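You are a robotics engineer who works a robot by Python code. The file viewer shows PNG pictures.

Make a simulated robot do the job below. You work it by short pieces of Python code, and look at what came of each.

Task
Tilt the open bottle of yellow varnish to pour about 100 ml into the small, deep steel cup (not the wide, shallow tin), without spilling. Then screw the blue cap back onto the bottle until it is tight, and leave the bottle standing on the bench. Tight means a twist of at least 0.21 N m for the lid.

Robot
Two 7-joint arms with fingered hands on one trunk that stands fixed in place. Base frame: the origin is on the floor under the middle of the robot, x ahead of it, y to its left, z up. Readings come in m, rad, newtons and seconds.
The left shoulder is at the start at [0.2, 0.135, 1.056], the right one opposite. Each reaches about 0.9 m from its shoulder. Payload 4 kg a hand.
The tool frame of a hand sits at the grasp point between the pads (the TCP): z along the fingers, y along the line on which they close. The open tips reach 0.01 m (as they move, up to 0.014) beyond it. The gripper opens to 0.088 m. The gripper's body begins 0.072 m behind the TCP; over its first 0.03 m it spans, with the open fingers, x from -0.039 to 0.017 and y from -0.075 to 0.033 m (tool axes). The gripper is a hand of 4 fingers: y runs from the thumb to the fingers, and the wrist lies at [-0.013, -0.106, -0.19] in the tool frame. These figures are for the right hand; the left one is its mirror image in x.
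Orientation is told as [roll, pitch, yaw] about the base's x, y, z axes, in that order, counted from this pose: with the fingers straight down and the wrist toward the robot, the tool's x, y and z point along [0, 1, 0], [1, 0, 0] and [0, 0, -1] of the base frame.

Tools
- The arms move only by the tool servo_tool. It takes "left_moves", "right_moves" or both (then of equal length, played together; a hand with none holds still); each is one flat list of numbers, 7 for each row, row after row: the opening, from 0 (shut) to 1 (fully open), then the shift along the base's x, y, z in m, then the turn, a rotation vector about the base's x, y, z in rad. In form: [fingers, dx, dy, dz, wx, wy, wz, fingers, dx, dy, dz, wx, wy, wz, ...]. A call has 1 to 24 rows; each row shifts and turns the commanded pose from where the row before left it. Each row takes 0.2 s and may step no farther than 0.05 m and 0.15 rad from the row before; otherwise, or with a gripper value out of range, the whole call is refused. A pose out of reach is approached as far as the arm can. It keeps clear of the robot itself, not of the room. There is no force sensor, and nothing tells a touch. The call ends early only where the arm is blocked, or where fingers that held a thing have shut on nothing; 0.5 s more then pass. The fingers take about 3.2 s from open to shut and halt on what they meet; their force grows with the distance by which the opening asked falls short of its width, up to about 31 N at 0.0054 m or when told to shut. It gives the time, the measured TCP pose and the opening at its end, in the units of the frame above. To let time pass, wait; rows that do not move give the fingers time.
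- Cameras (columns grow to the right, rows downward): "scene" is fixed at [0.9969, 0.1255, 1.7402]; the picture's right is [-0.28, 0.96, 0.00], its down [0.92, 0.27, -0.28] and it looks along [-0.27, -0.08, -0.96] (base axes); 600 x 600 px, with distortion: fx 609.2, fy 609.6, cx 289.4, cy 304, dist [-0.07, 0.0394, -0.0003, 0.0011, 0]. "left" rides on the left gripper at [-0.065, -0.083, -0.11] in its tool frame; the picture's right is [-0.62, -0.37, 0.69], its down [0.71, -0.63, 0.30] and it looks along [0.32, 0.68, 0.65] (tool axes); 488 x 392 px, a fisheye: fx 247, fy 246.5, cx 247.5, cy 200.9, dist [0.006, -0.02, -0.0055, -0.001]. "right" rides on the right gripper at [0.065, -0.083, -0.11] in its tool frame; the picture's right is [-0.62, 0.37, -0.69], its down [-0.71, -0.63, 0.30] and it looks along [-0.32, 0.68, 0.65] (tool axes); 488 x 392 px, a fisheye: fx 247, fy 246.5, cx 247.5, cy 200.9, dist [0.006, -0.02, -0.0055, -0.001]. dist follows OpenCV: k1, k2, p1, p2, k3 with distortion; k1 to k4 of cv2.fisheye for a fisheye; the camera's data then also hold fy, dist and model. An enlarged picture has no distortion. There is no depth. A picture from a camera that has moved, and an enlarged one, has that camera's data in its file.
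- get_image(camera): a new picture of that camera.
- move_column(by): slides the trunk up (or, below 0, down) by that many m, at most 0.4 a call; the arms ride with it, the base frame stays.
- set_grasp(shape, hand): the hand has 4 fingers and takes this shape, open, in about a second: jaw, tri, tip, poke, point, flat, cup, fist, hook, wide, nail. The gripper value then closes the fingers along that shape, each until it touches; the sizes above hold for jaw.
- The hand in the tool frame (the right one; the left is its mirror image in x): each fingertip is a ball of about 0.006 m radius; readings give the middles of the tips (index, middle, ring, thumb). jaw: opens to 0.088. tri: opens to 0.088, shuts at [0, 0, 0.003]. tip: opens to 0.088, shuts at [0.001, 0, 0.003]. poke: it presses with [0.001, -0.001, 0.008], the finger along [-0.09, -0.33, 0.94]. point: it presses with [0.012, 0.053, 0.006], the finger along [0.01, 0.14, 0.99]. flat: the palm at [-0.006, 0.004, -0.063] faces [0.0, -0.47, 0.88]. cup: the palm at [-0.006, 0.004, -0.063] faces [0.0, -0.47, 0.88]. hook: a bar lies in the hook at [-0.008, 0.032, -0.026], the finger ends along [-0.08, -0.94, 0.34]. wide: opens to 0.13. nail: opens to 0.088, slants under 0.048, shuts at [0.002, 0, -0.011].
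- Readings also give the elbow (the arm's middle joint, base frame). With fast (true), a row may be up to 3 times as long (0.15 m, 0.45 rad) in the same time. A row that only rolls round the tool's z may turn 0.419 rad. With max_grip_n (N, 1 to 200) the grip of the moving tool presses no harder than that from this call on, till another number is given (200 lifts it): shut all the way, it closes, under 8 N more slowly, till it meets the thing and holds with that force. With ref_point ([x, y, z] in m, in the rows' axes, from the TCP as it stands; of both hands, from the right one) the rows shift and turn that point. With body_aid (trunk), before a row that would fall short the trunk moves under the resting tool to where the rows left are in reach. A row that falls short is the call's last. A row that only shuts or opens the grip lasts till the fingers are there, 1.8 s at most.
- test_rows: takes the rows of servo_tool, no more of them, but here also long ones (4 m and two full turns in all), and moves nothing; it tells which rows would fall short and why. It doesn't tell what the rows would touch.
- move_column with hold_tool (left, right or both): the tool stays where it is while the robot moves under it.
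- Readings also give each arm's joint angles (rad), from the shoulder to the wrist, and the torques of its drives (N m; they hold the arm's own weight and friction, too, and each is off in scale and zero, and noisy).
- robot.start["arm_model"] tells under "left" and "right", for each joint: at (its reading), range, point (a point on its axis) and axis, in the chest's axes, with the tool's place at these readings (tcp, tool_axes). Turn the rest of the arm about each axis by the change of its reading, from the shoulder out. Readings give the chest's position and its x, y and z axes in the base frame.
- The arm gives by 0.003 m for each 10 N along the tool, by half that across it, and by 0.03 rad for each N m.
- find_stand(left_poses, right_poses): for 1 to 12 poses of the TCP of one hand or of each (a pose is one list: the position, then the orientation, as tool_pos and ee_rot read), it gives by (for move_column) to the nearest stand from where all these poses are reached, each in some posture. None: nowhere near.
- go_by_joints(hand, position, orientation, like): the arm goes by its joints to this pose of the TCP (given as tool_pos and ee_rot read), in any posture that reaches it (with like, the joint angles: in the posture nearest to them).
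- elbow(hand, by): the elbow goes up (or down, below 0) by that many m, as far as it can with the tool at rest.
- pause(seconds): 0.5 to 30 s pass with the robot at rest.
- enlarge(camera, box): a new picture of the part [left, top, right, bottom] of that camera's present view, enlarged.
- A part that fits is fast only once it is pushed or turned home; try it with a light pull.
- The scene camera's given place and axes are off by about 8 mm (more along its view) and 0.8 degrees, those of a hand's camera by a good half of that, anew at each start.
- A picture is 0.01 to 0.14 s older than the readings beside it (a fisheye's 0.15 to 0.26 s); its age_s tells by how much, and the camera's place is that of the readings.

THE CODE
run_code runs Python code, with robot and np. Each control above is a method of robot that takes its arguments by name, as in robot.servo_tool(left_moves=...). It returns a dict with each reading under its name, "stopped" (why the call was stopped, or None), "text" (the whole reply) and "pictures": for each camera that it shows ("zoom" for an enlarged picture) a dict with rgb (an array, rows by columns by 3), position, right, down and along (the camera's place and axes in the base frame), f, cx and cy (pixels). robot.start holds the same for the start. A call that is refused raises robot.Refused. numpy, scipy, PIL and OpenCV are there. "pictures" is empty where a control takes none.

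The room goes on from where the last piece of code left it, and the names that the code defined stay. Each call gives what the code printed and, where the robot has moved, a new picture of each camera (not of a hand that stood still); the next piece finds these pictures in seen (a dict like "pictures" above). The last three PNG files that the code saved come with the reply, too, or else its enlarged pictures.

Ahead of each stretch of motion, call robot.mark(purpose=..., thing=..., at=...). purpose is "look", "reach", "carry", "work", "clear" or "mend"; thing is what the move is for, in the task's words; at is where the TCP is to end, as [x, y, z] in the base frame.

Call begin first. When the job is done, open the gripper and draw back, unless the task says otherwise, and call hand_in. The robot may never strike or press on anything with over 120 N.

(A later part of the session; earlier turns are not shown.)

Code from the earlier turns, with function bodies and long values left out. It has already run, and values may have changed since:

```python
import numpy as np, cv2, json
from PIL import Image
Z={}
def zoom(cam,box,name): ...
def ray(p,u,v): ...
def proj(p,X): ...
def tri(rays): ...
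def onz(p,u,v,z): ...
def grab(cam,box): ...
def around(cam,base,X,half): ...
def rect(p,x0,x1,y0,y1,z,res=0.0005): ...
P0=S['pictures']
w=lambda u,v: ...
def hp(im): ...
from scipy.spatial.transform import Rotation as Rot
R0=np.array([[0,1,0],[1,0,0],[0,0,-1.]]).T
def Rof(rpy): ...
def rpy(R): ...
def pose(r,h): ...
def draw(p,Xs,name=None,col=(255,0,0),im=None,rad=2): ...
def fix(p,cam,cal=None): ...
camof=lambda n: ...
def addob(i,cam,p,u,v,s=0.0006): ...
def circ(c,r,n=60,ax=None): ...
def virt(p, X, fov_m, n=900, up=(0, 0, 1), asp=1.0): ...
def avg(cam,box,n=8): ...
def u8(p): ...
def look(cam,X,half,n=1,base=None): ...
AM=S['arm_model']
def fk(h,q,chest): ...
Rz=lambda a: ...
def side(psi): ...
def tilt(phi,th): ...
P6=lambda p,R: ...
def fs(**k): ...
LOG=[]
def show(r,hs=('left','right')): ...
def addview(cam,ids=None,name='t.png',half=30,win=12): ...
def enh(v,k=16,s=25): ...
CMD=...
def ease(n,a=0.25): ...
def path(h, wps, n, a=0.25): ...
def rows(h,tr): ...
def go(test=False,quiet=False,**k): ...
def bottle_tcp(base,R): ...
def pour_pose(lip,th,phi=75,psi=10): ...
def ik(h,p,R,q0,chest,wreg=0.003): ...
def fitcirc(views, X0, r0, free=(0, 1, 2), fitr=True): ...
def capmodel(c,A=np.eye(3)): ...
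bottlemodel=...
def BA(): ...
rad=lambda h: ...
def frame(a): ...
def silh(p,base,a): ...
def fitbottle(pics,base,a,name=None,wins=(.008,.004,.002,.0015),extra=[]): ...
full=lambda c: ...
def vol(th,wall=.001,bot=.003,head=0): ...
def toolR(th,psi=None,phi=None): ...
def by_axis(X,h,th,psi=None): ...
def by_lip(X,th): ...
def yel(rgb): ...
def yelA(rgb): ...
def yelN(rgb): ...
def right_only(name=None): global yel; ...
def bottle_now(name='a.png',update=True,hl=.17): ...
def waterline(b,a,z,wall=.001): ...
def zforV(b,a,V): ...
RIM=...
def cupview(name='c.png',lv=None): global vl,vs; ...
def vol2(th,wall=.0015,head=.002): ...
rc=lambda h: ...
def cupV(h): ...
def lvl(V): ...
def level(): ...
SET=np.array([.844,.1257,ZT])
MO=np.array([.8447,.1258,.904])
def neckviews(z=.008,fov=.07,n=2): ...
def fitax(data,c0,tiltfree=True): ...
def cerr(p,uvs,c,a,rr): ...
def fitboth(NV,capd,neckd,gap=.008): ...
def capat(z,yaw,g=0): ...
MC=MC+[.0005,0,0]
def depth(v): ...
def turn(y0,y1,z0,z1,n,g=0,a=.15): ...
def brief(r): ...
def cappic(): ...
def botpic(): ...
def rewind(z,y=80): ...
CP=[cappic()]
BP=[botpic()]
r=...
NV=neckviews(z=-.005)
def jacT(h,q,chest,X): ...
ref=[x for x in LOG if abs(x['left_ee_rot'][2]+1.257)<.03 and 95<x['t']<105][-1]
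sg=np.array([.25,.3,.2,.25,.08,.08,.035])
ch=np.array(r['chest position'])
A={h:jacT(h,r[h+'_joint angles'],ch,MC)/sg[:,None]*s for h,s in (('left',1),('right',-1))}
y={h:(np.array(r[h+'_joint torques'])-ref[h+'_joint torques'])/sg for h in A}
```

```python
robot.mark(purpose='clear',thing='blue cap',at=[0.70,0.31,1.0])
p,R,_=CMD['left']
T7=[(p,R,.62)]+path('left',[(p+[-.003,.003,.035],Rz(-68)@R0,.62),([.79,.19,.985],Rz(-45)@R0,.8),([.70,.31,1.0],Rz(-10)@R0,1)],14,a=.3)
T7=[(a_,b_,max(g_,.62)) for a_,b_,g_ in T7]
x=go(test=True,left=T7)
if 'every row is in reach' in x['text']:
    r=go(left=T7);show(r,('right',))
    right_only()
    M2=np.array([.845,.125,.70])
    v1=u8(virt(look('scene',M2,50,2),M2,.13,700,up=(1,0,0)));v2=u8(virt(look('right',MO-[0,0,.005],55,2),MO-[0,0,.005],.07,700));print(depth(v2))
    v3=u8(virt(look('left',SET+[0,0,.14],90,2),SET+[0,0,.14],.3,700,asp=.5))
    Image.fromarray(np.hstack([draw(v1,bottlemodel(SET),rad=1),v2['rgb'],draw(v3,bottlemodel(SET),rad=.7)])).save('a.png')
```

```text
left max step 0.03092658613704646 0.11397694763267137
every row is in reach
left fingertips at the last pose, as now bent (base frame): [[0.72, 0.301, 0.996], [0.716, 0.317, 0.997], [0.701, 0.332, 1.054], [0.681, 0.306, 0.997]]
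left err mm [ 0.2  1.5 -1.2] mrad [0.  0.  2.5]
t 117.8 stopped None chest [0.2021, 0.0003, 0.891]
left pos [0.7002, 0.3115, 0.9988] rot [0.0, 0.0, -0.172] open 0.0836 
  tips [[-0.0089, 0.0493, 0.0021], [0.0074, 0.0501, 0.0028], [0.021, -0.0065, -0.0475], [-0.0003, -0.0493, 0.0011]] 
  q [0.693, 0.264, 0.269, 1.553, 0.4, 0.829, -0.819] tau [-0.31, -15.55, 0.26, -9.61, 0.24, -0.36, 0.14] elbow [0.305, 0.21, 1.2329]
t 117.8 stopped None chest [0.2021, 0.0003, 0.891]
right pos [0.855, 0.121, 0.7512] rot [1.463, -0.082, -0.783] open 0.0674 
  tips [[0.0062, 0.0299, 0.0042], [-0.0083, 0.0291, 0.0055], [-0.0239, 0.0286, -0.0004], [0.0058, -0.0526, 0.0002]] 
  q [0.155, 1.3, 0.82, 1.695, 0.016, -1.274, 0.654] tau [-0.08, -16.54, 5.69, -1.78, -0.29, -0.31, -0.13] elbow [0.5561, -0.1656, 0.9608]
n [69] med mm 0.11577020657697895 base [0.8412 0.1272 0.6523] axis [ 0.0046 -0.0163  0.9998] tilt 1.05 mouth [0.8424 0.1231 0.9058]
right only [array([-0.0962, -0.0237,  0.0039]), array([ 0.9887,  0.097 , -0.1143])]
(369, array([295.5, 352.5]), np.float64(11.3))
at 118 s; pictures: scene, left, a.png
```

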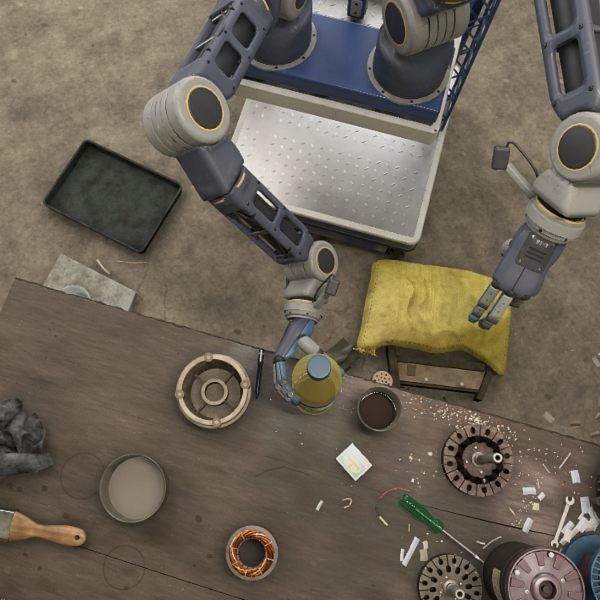

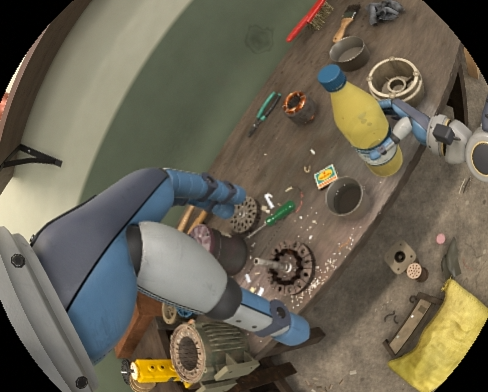

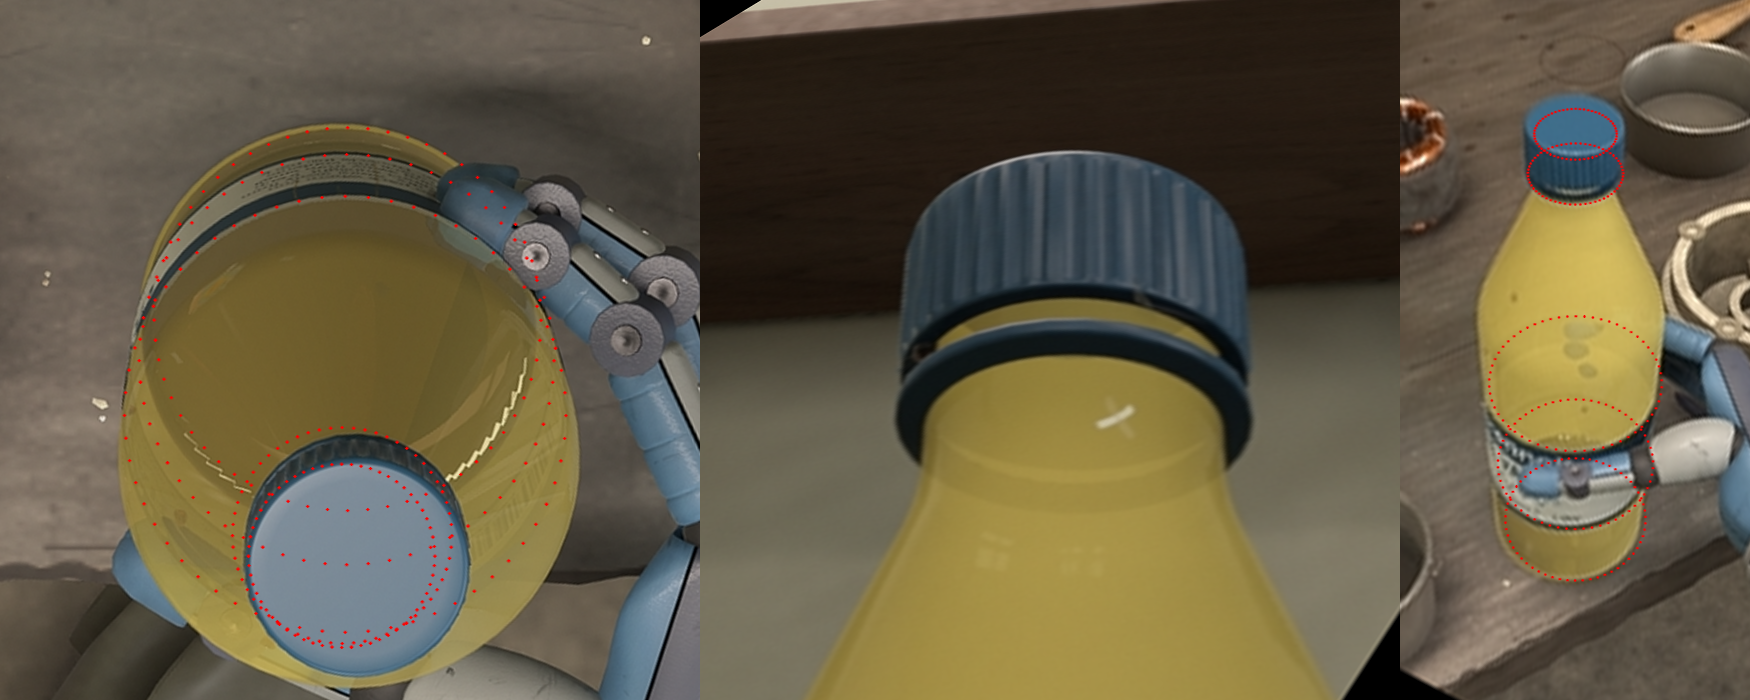

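```python
p,R,_=CMD['right'];E=np.array([.70,.03,.83])
robot.mark(purpose='clear',thing='bottle of yellow varnish',at=[float(a) for a in E])
T8=[(p,R,g) for g in (.58,.66,.78,.9)]
CMD['right'][2]=.9
T8+=path('right',[(p+[-.05,-.010,.008],R,1),(p+[-.10,-.035,.03],R,1),(E,R,1)],12,a=.35)
x=go(test=True,right=T8)
if 'every row is in reach' in x['text']:
    r=go(right=T8)
    BL=robot.get_image(camera='left')['pictures']['left'];print(level())
    Image.fromarray(np.hstack([Z['S1']['rgb'],grab('scene',[230,360,420,550])['rgb']])).save('a.png')
    v3=u8(virt(look('left',SET+[0,.04,.12],95,2),SET+[0,.04,.12],.34,800))
    Image.fromarray(v3['rgb']).save('b.png')
    now=robot.get_image(camera='scene')['pictures']['scene']['rgb'];Image.fromarray(np.hstack([P0['scene']['rgb'][270:],now[270:]])).save('c.png')
```

```text
right max step 0.026875871662415084 1.9821004472591125e-16
every row is in reach
right fingertips at the last pose, as now bent (base frame): [[0.723, 0.013, 0.838], [0.724, 0.013, 0.824], [0.719, 0.007, 0.81], [0.663, 0.067, 0.832]]
right err mm [ 0.  -1.9  0.1] mrad [ 1.6  0.3 -2.9]
t 123.0 stopped None chest [0.202, 0.0002, 0.891]
right pos [0.7, 0.0281, 0.8301] rot [1.465, -0.081, -0.784] open 0.1295 
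  tips [[0.0065, 0.0704, -0.0113], [-0.0091, 0.0712, -0.0114], [-0.0225, 0.0715, -0.0135], [0.0002, -0.0709, -0.0117]] 
  q [0.443, 0.983, 0.906, 2.416, 0.051, -1.588, 0.73] tau [-0.67, -13.04, 5.33, -1.15, -0.66, -0.57, -0.09] elbow [0.4935, -0.2432, 1.0705]
(np.float64(92.06599706397758), np.float64(0.028799999999999958), np.float32(1.5176646))
at 123 s; pictures: scene, right, a.png, b.png, c.png
```

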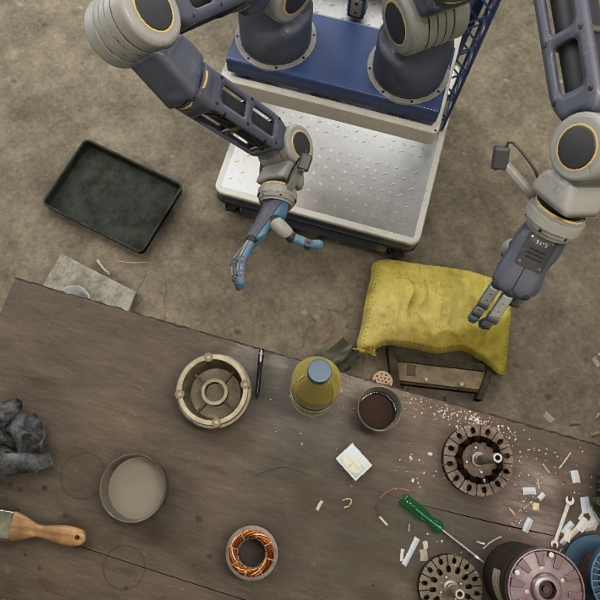

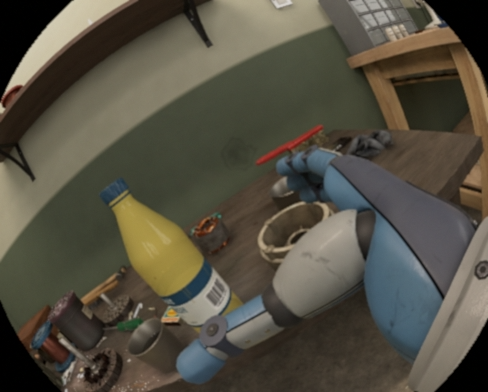

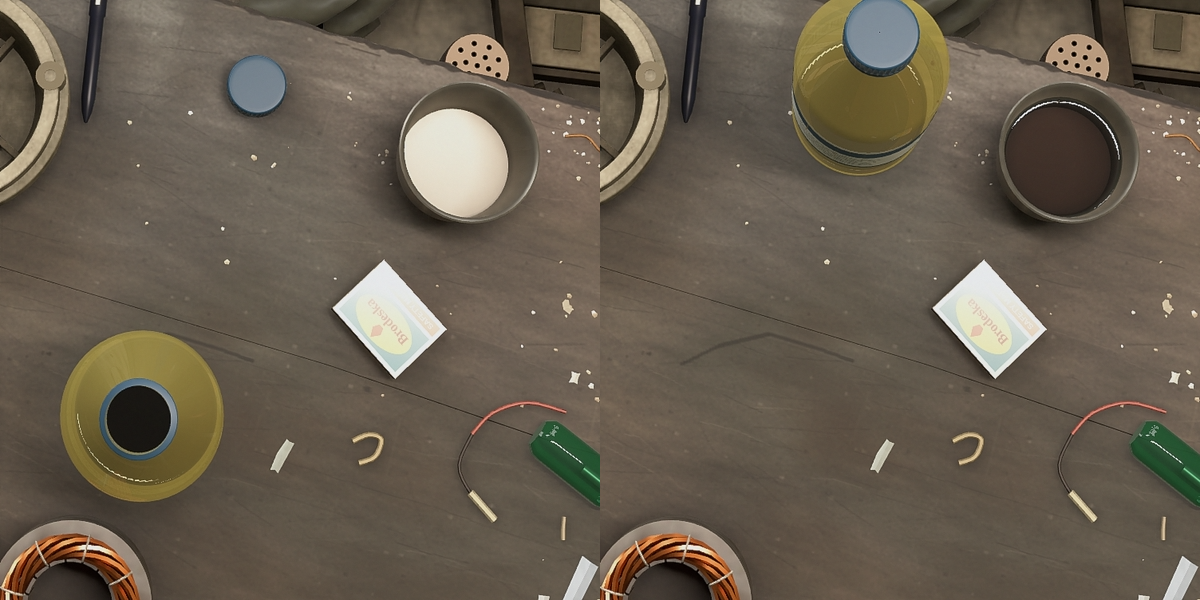

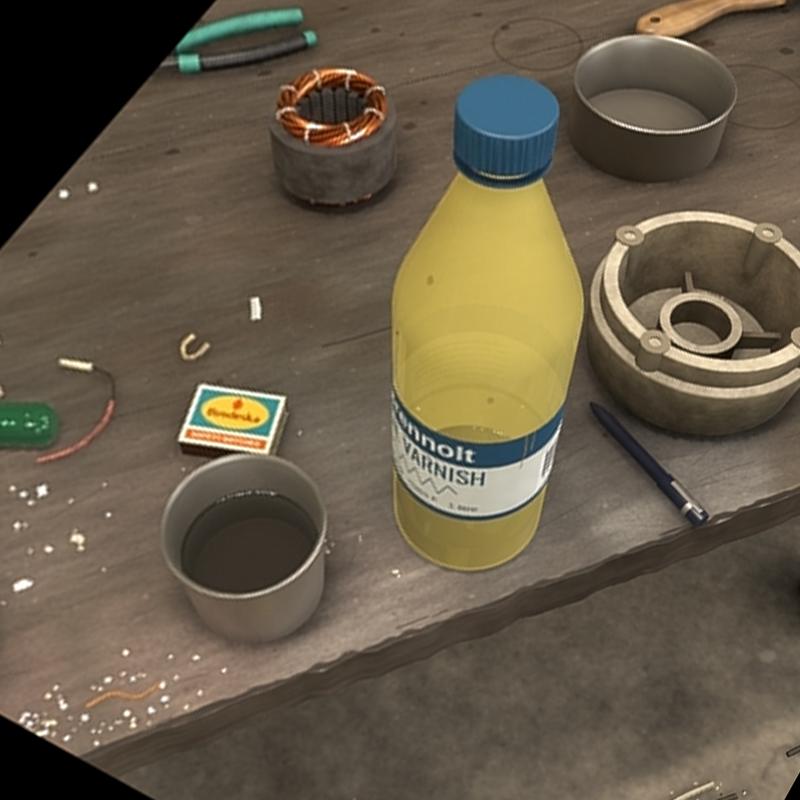

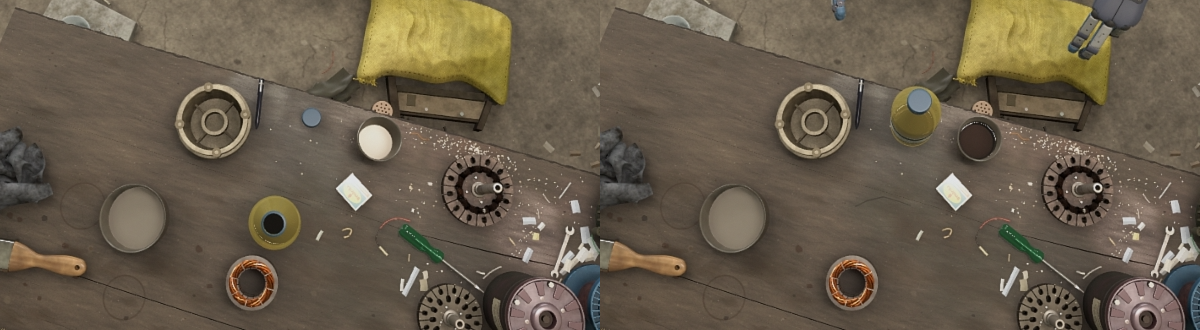

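```python
cupview('a.png',np.vstack([lvl(100),circ(RIM[0],RIM[1])]))
```

```text
at 123 s; pictures: a.png
```

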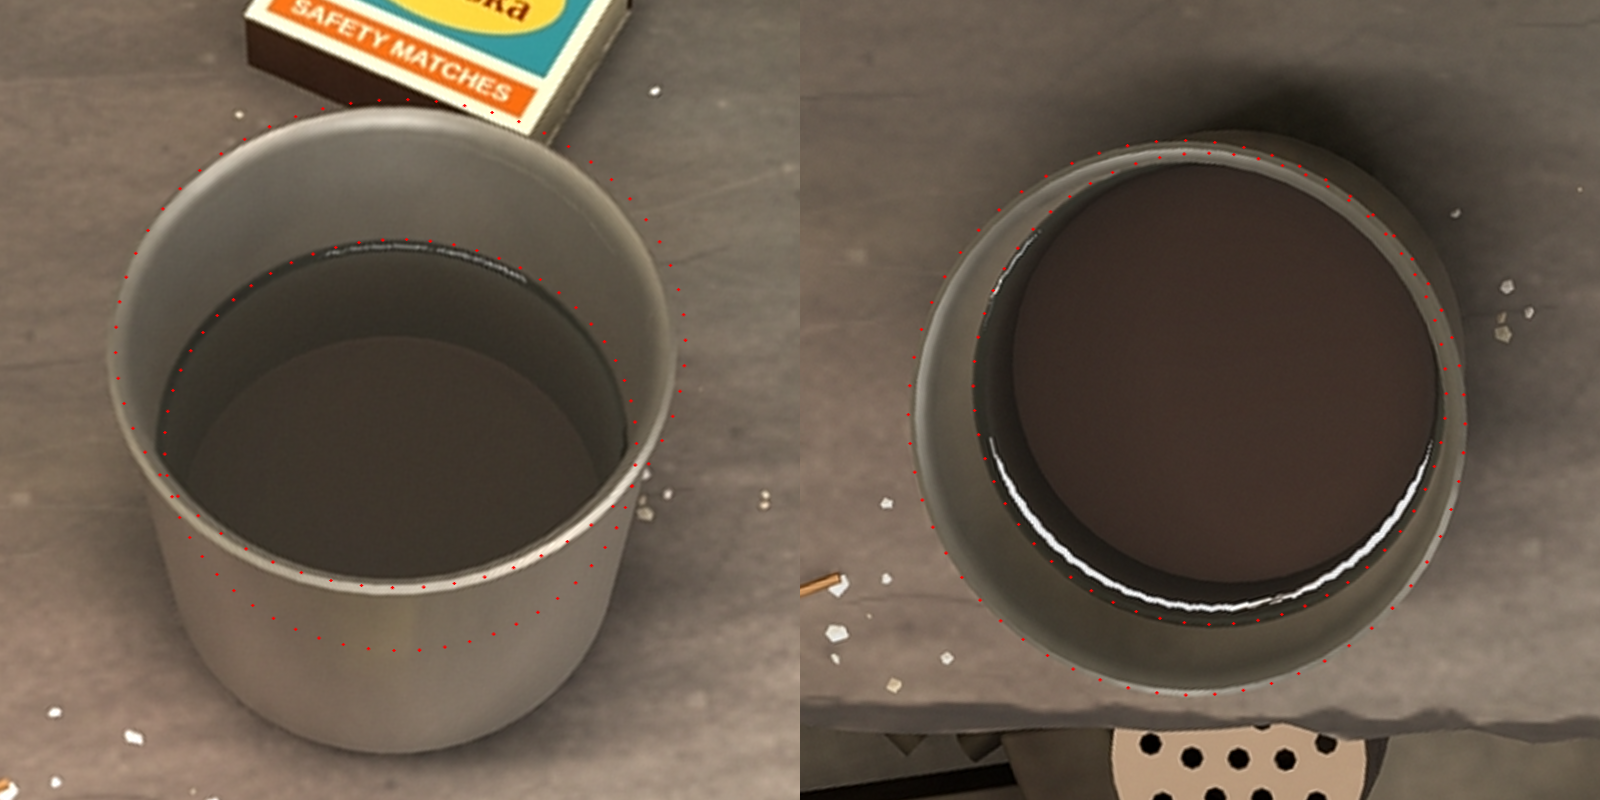

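Request:
hand_in()

```text
Handed in.
```

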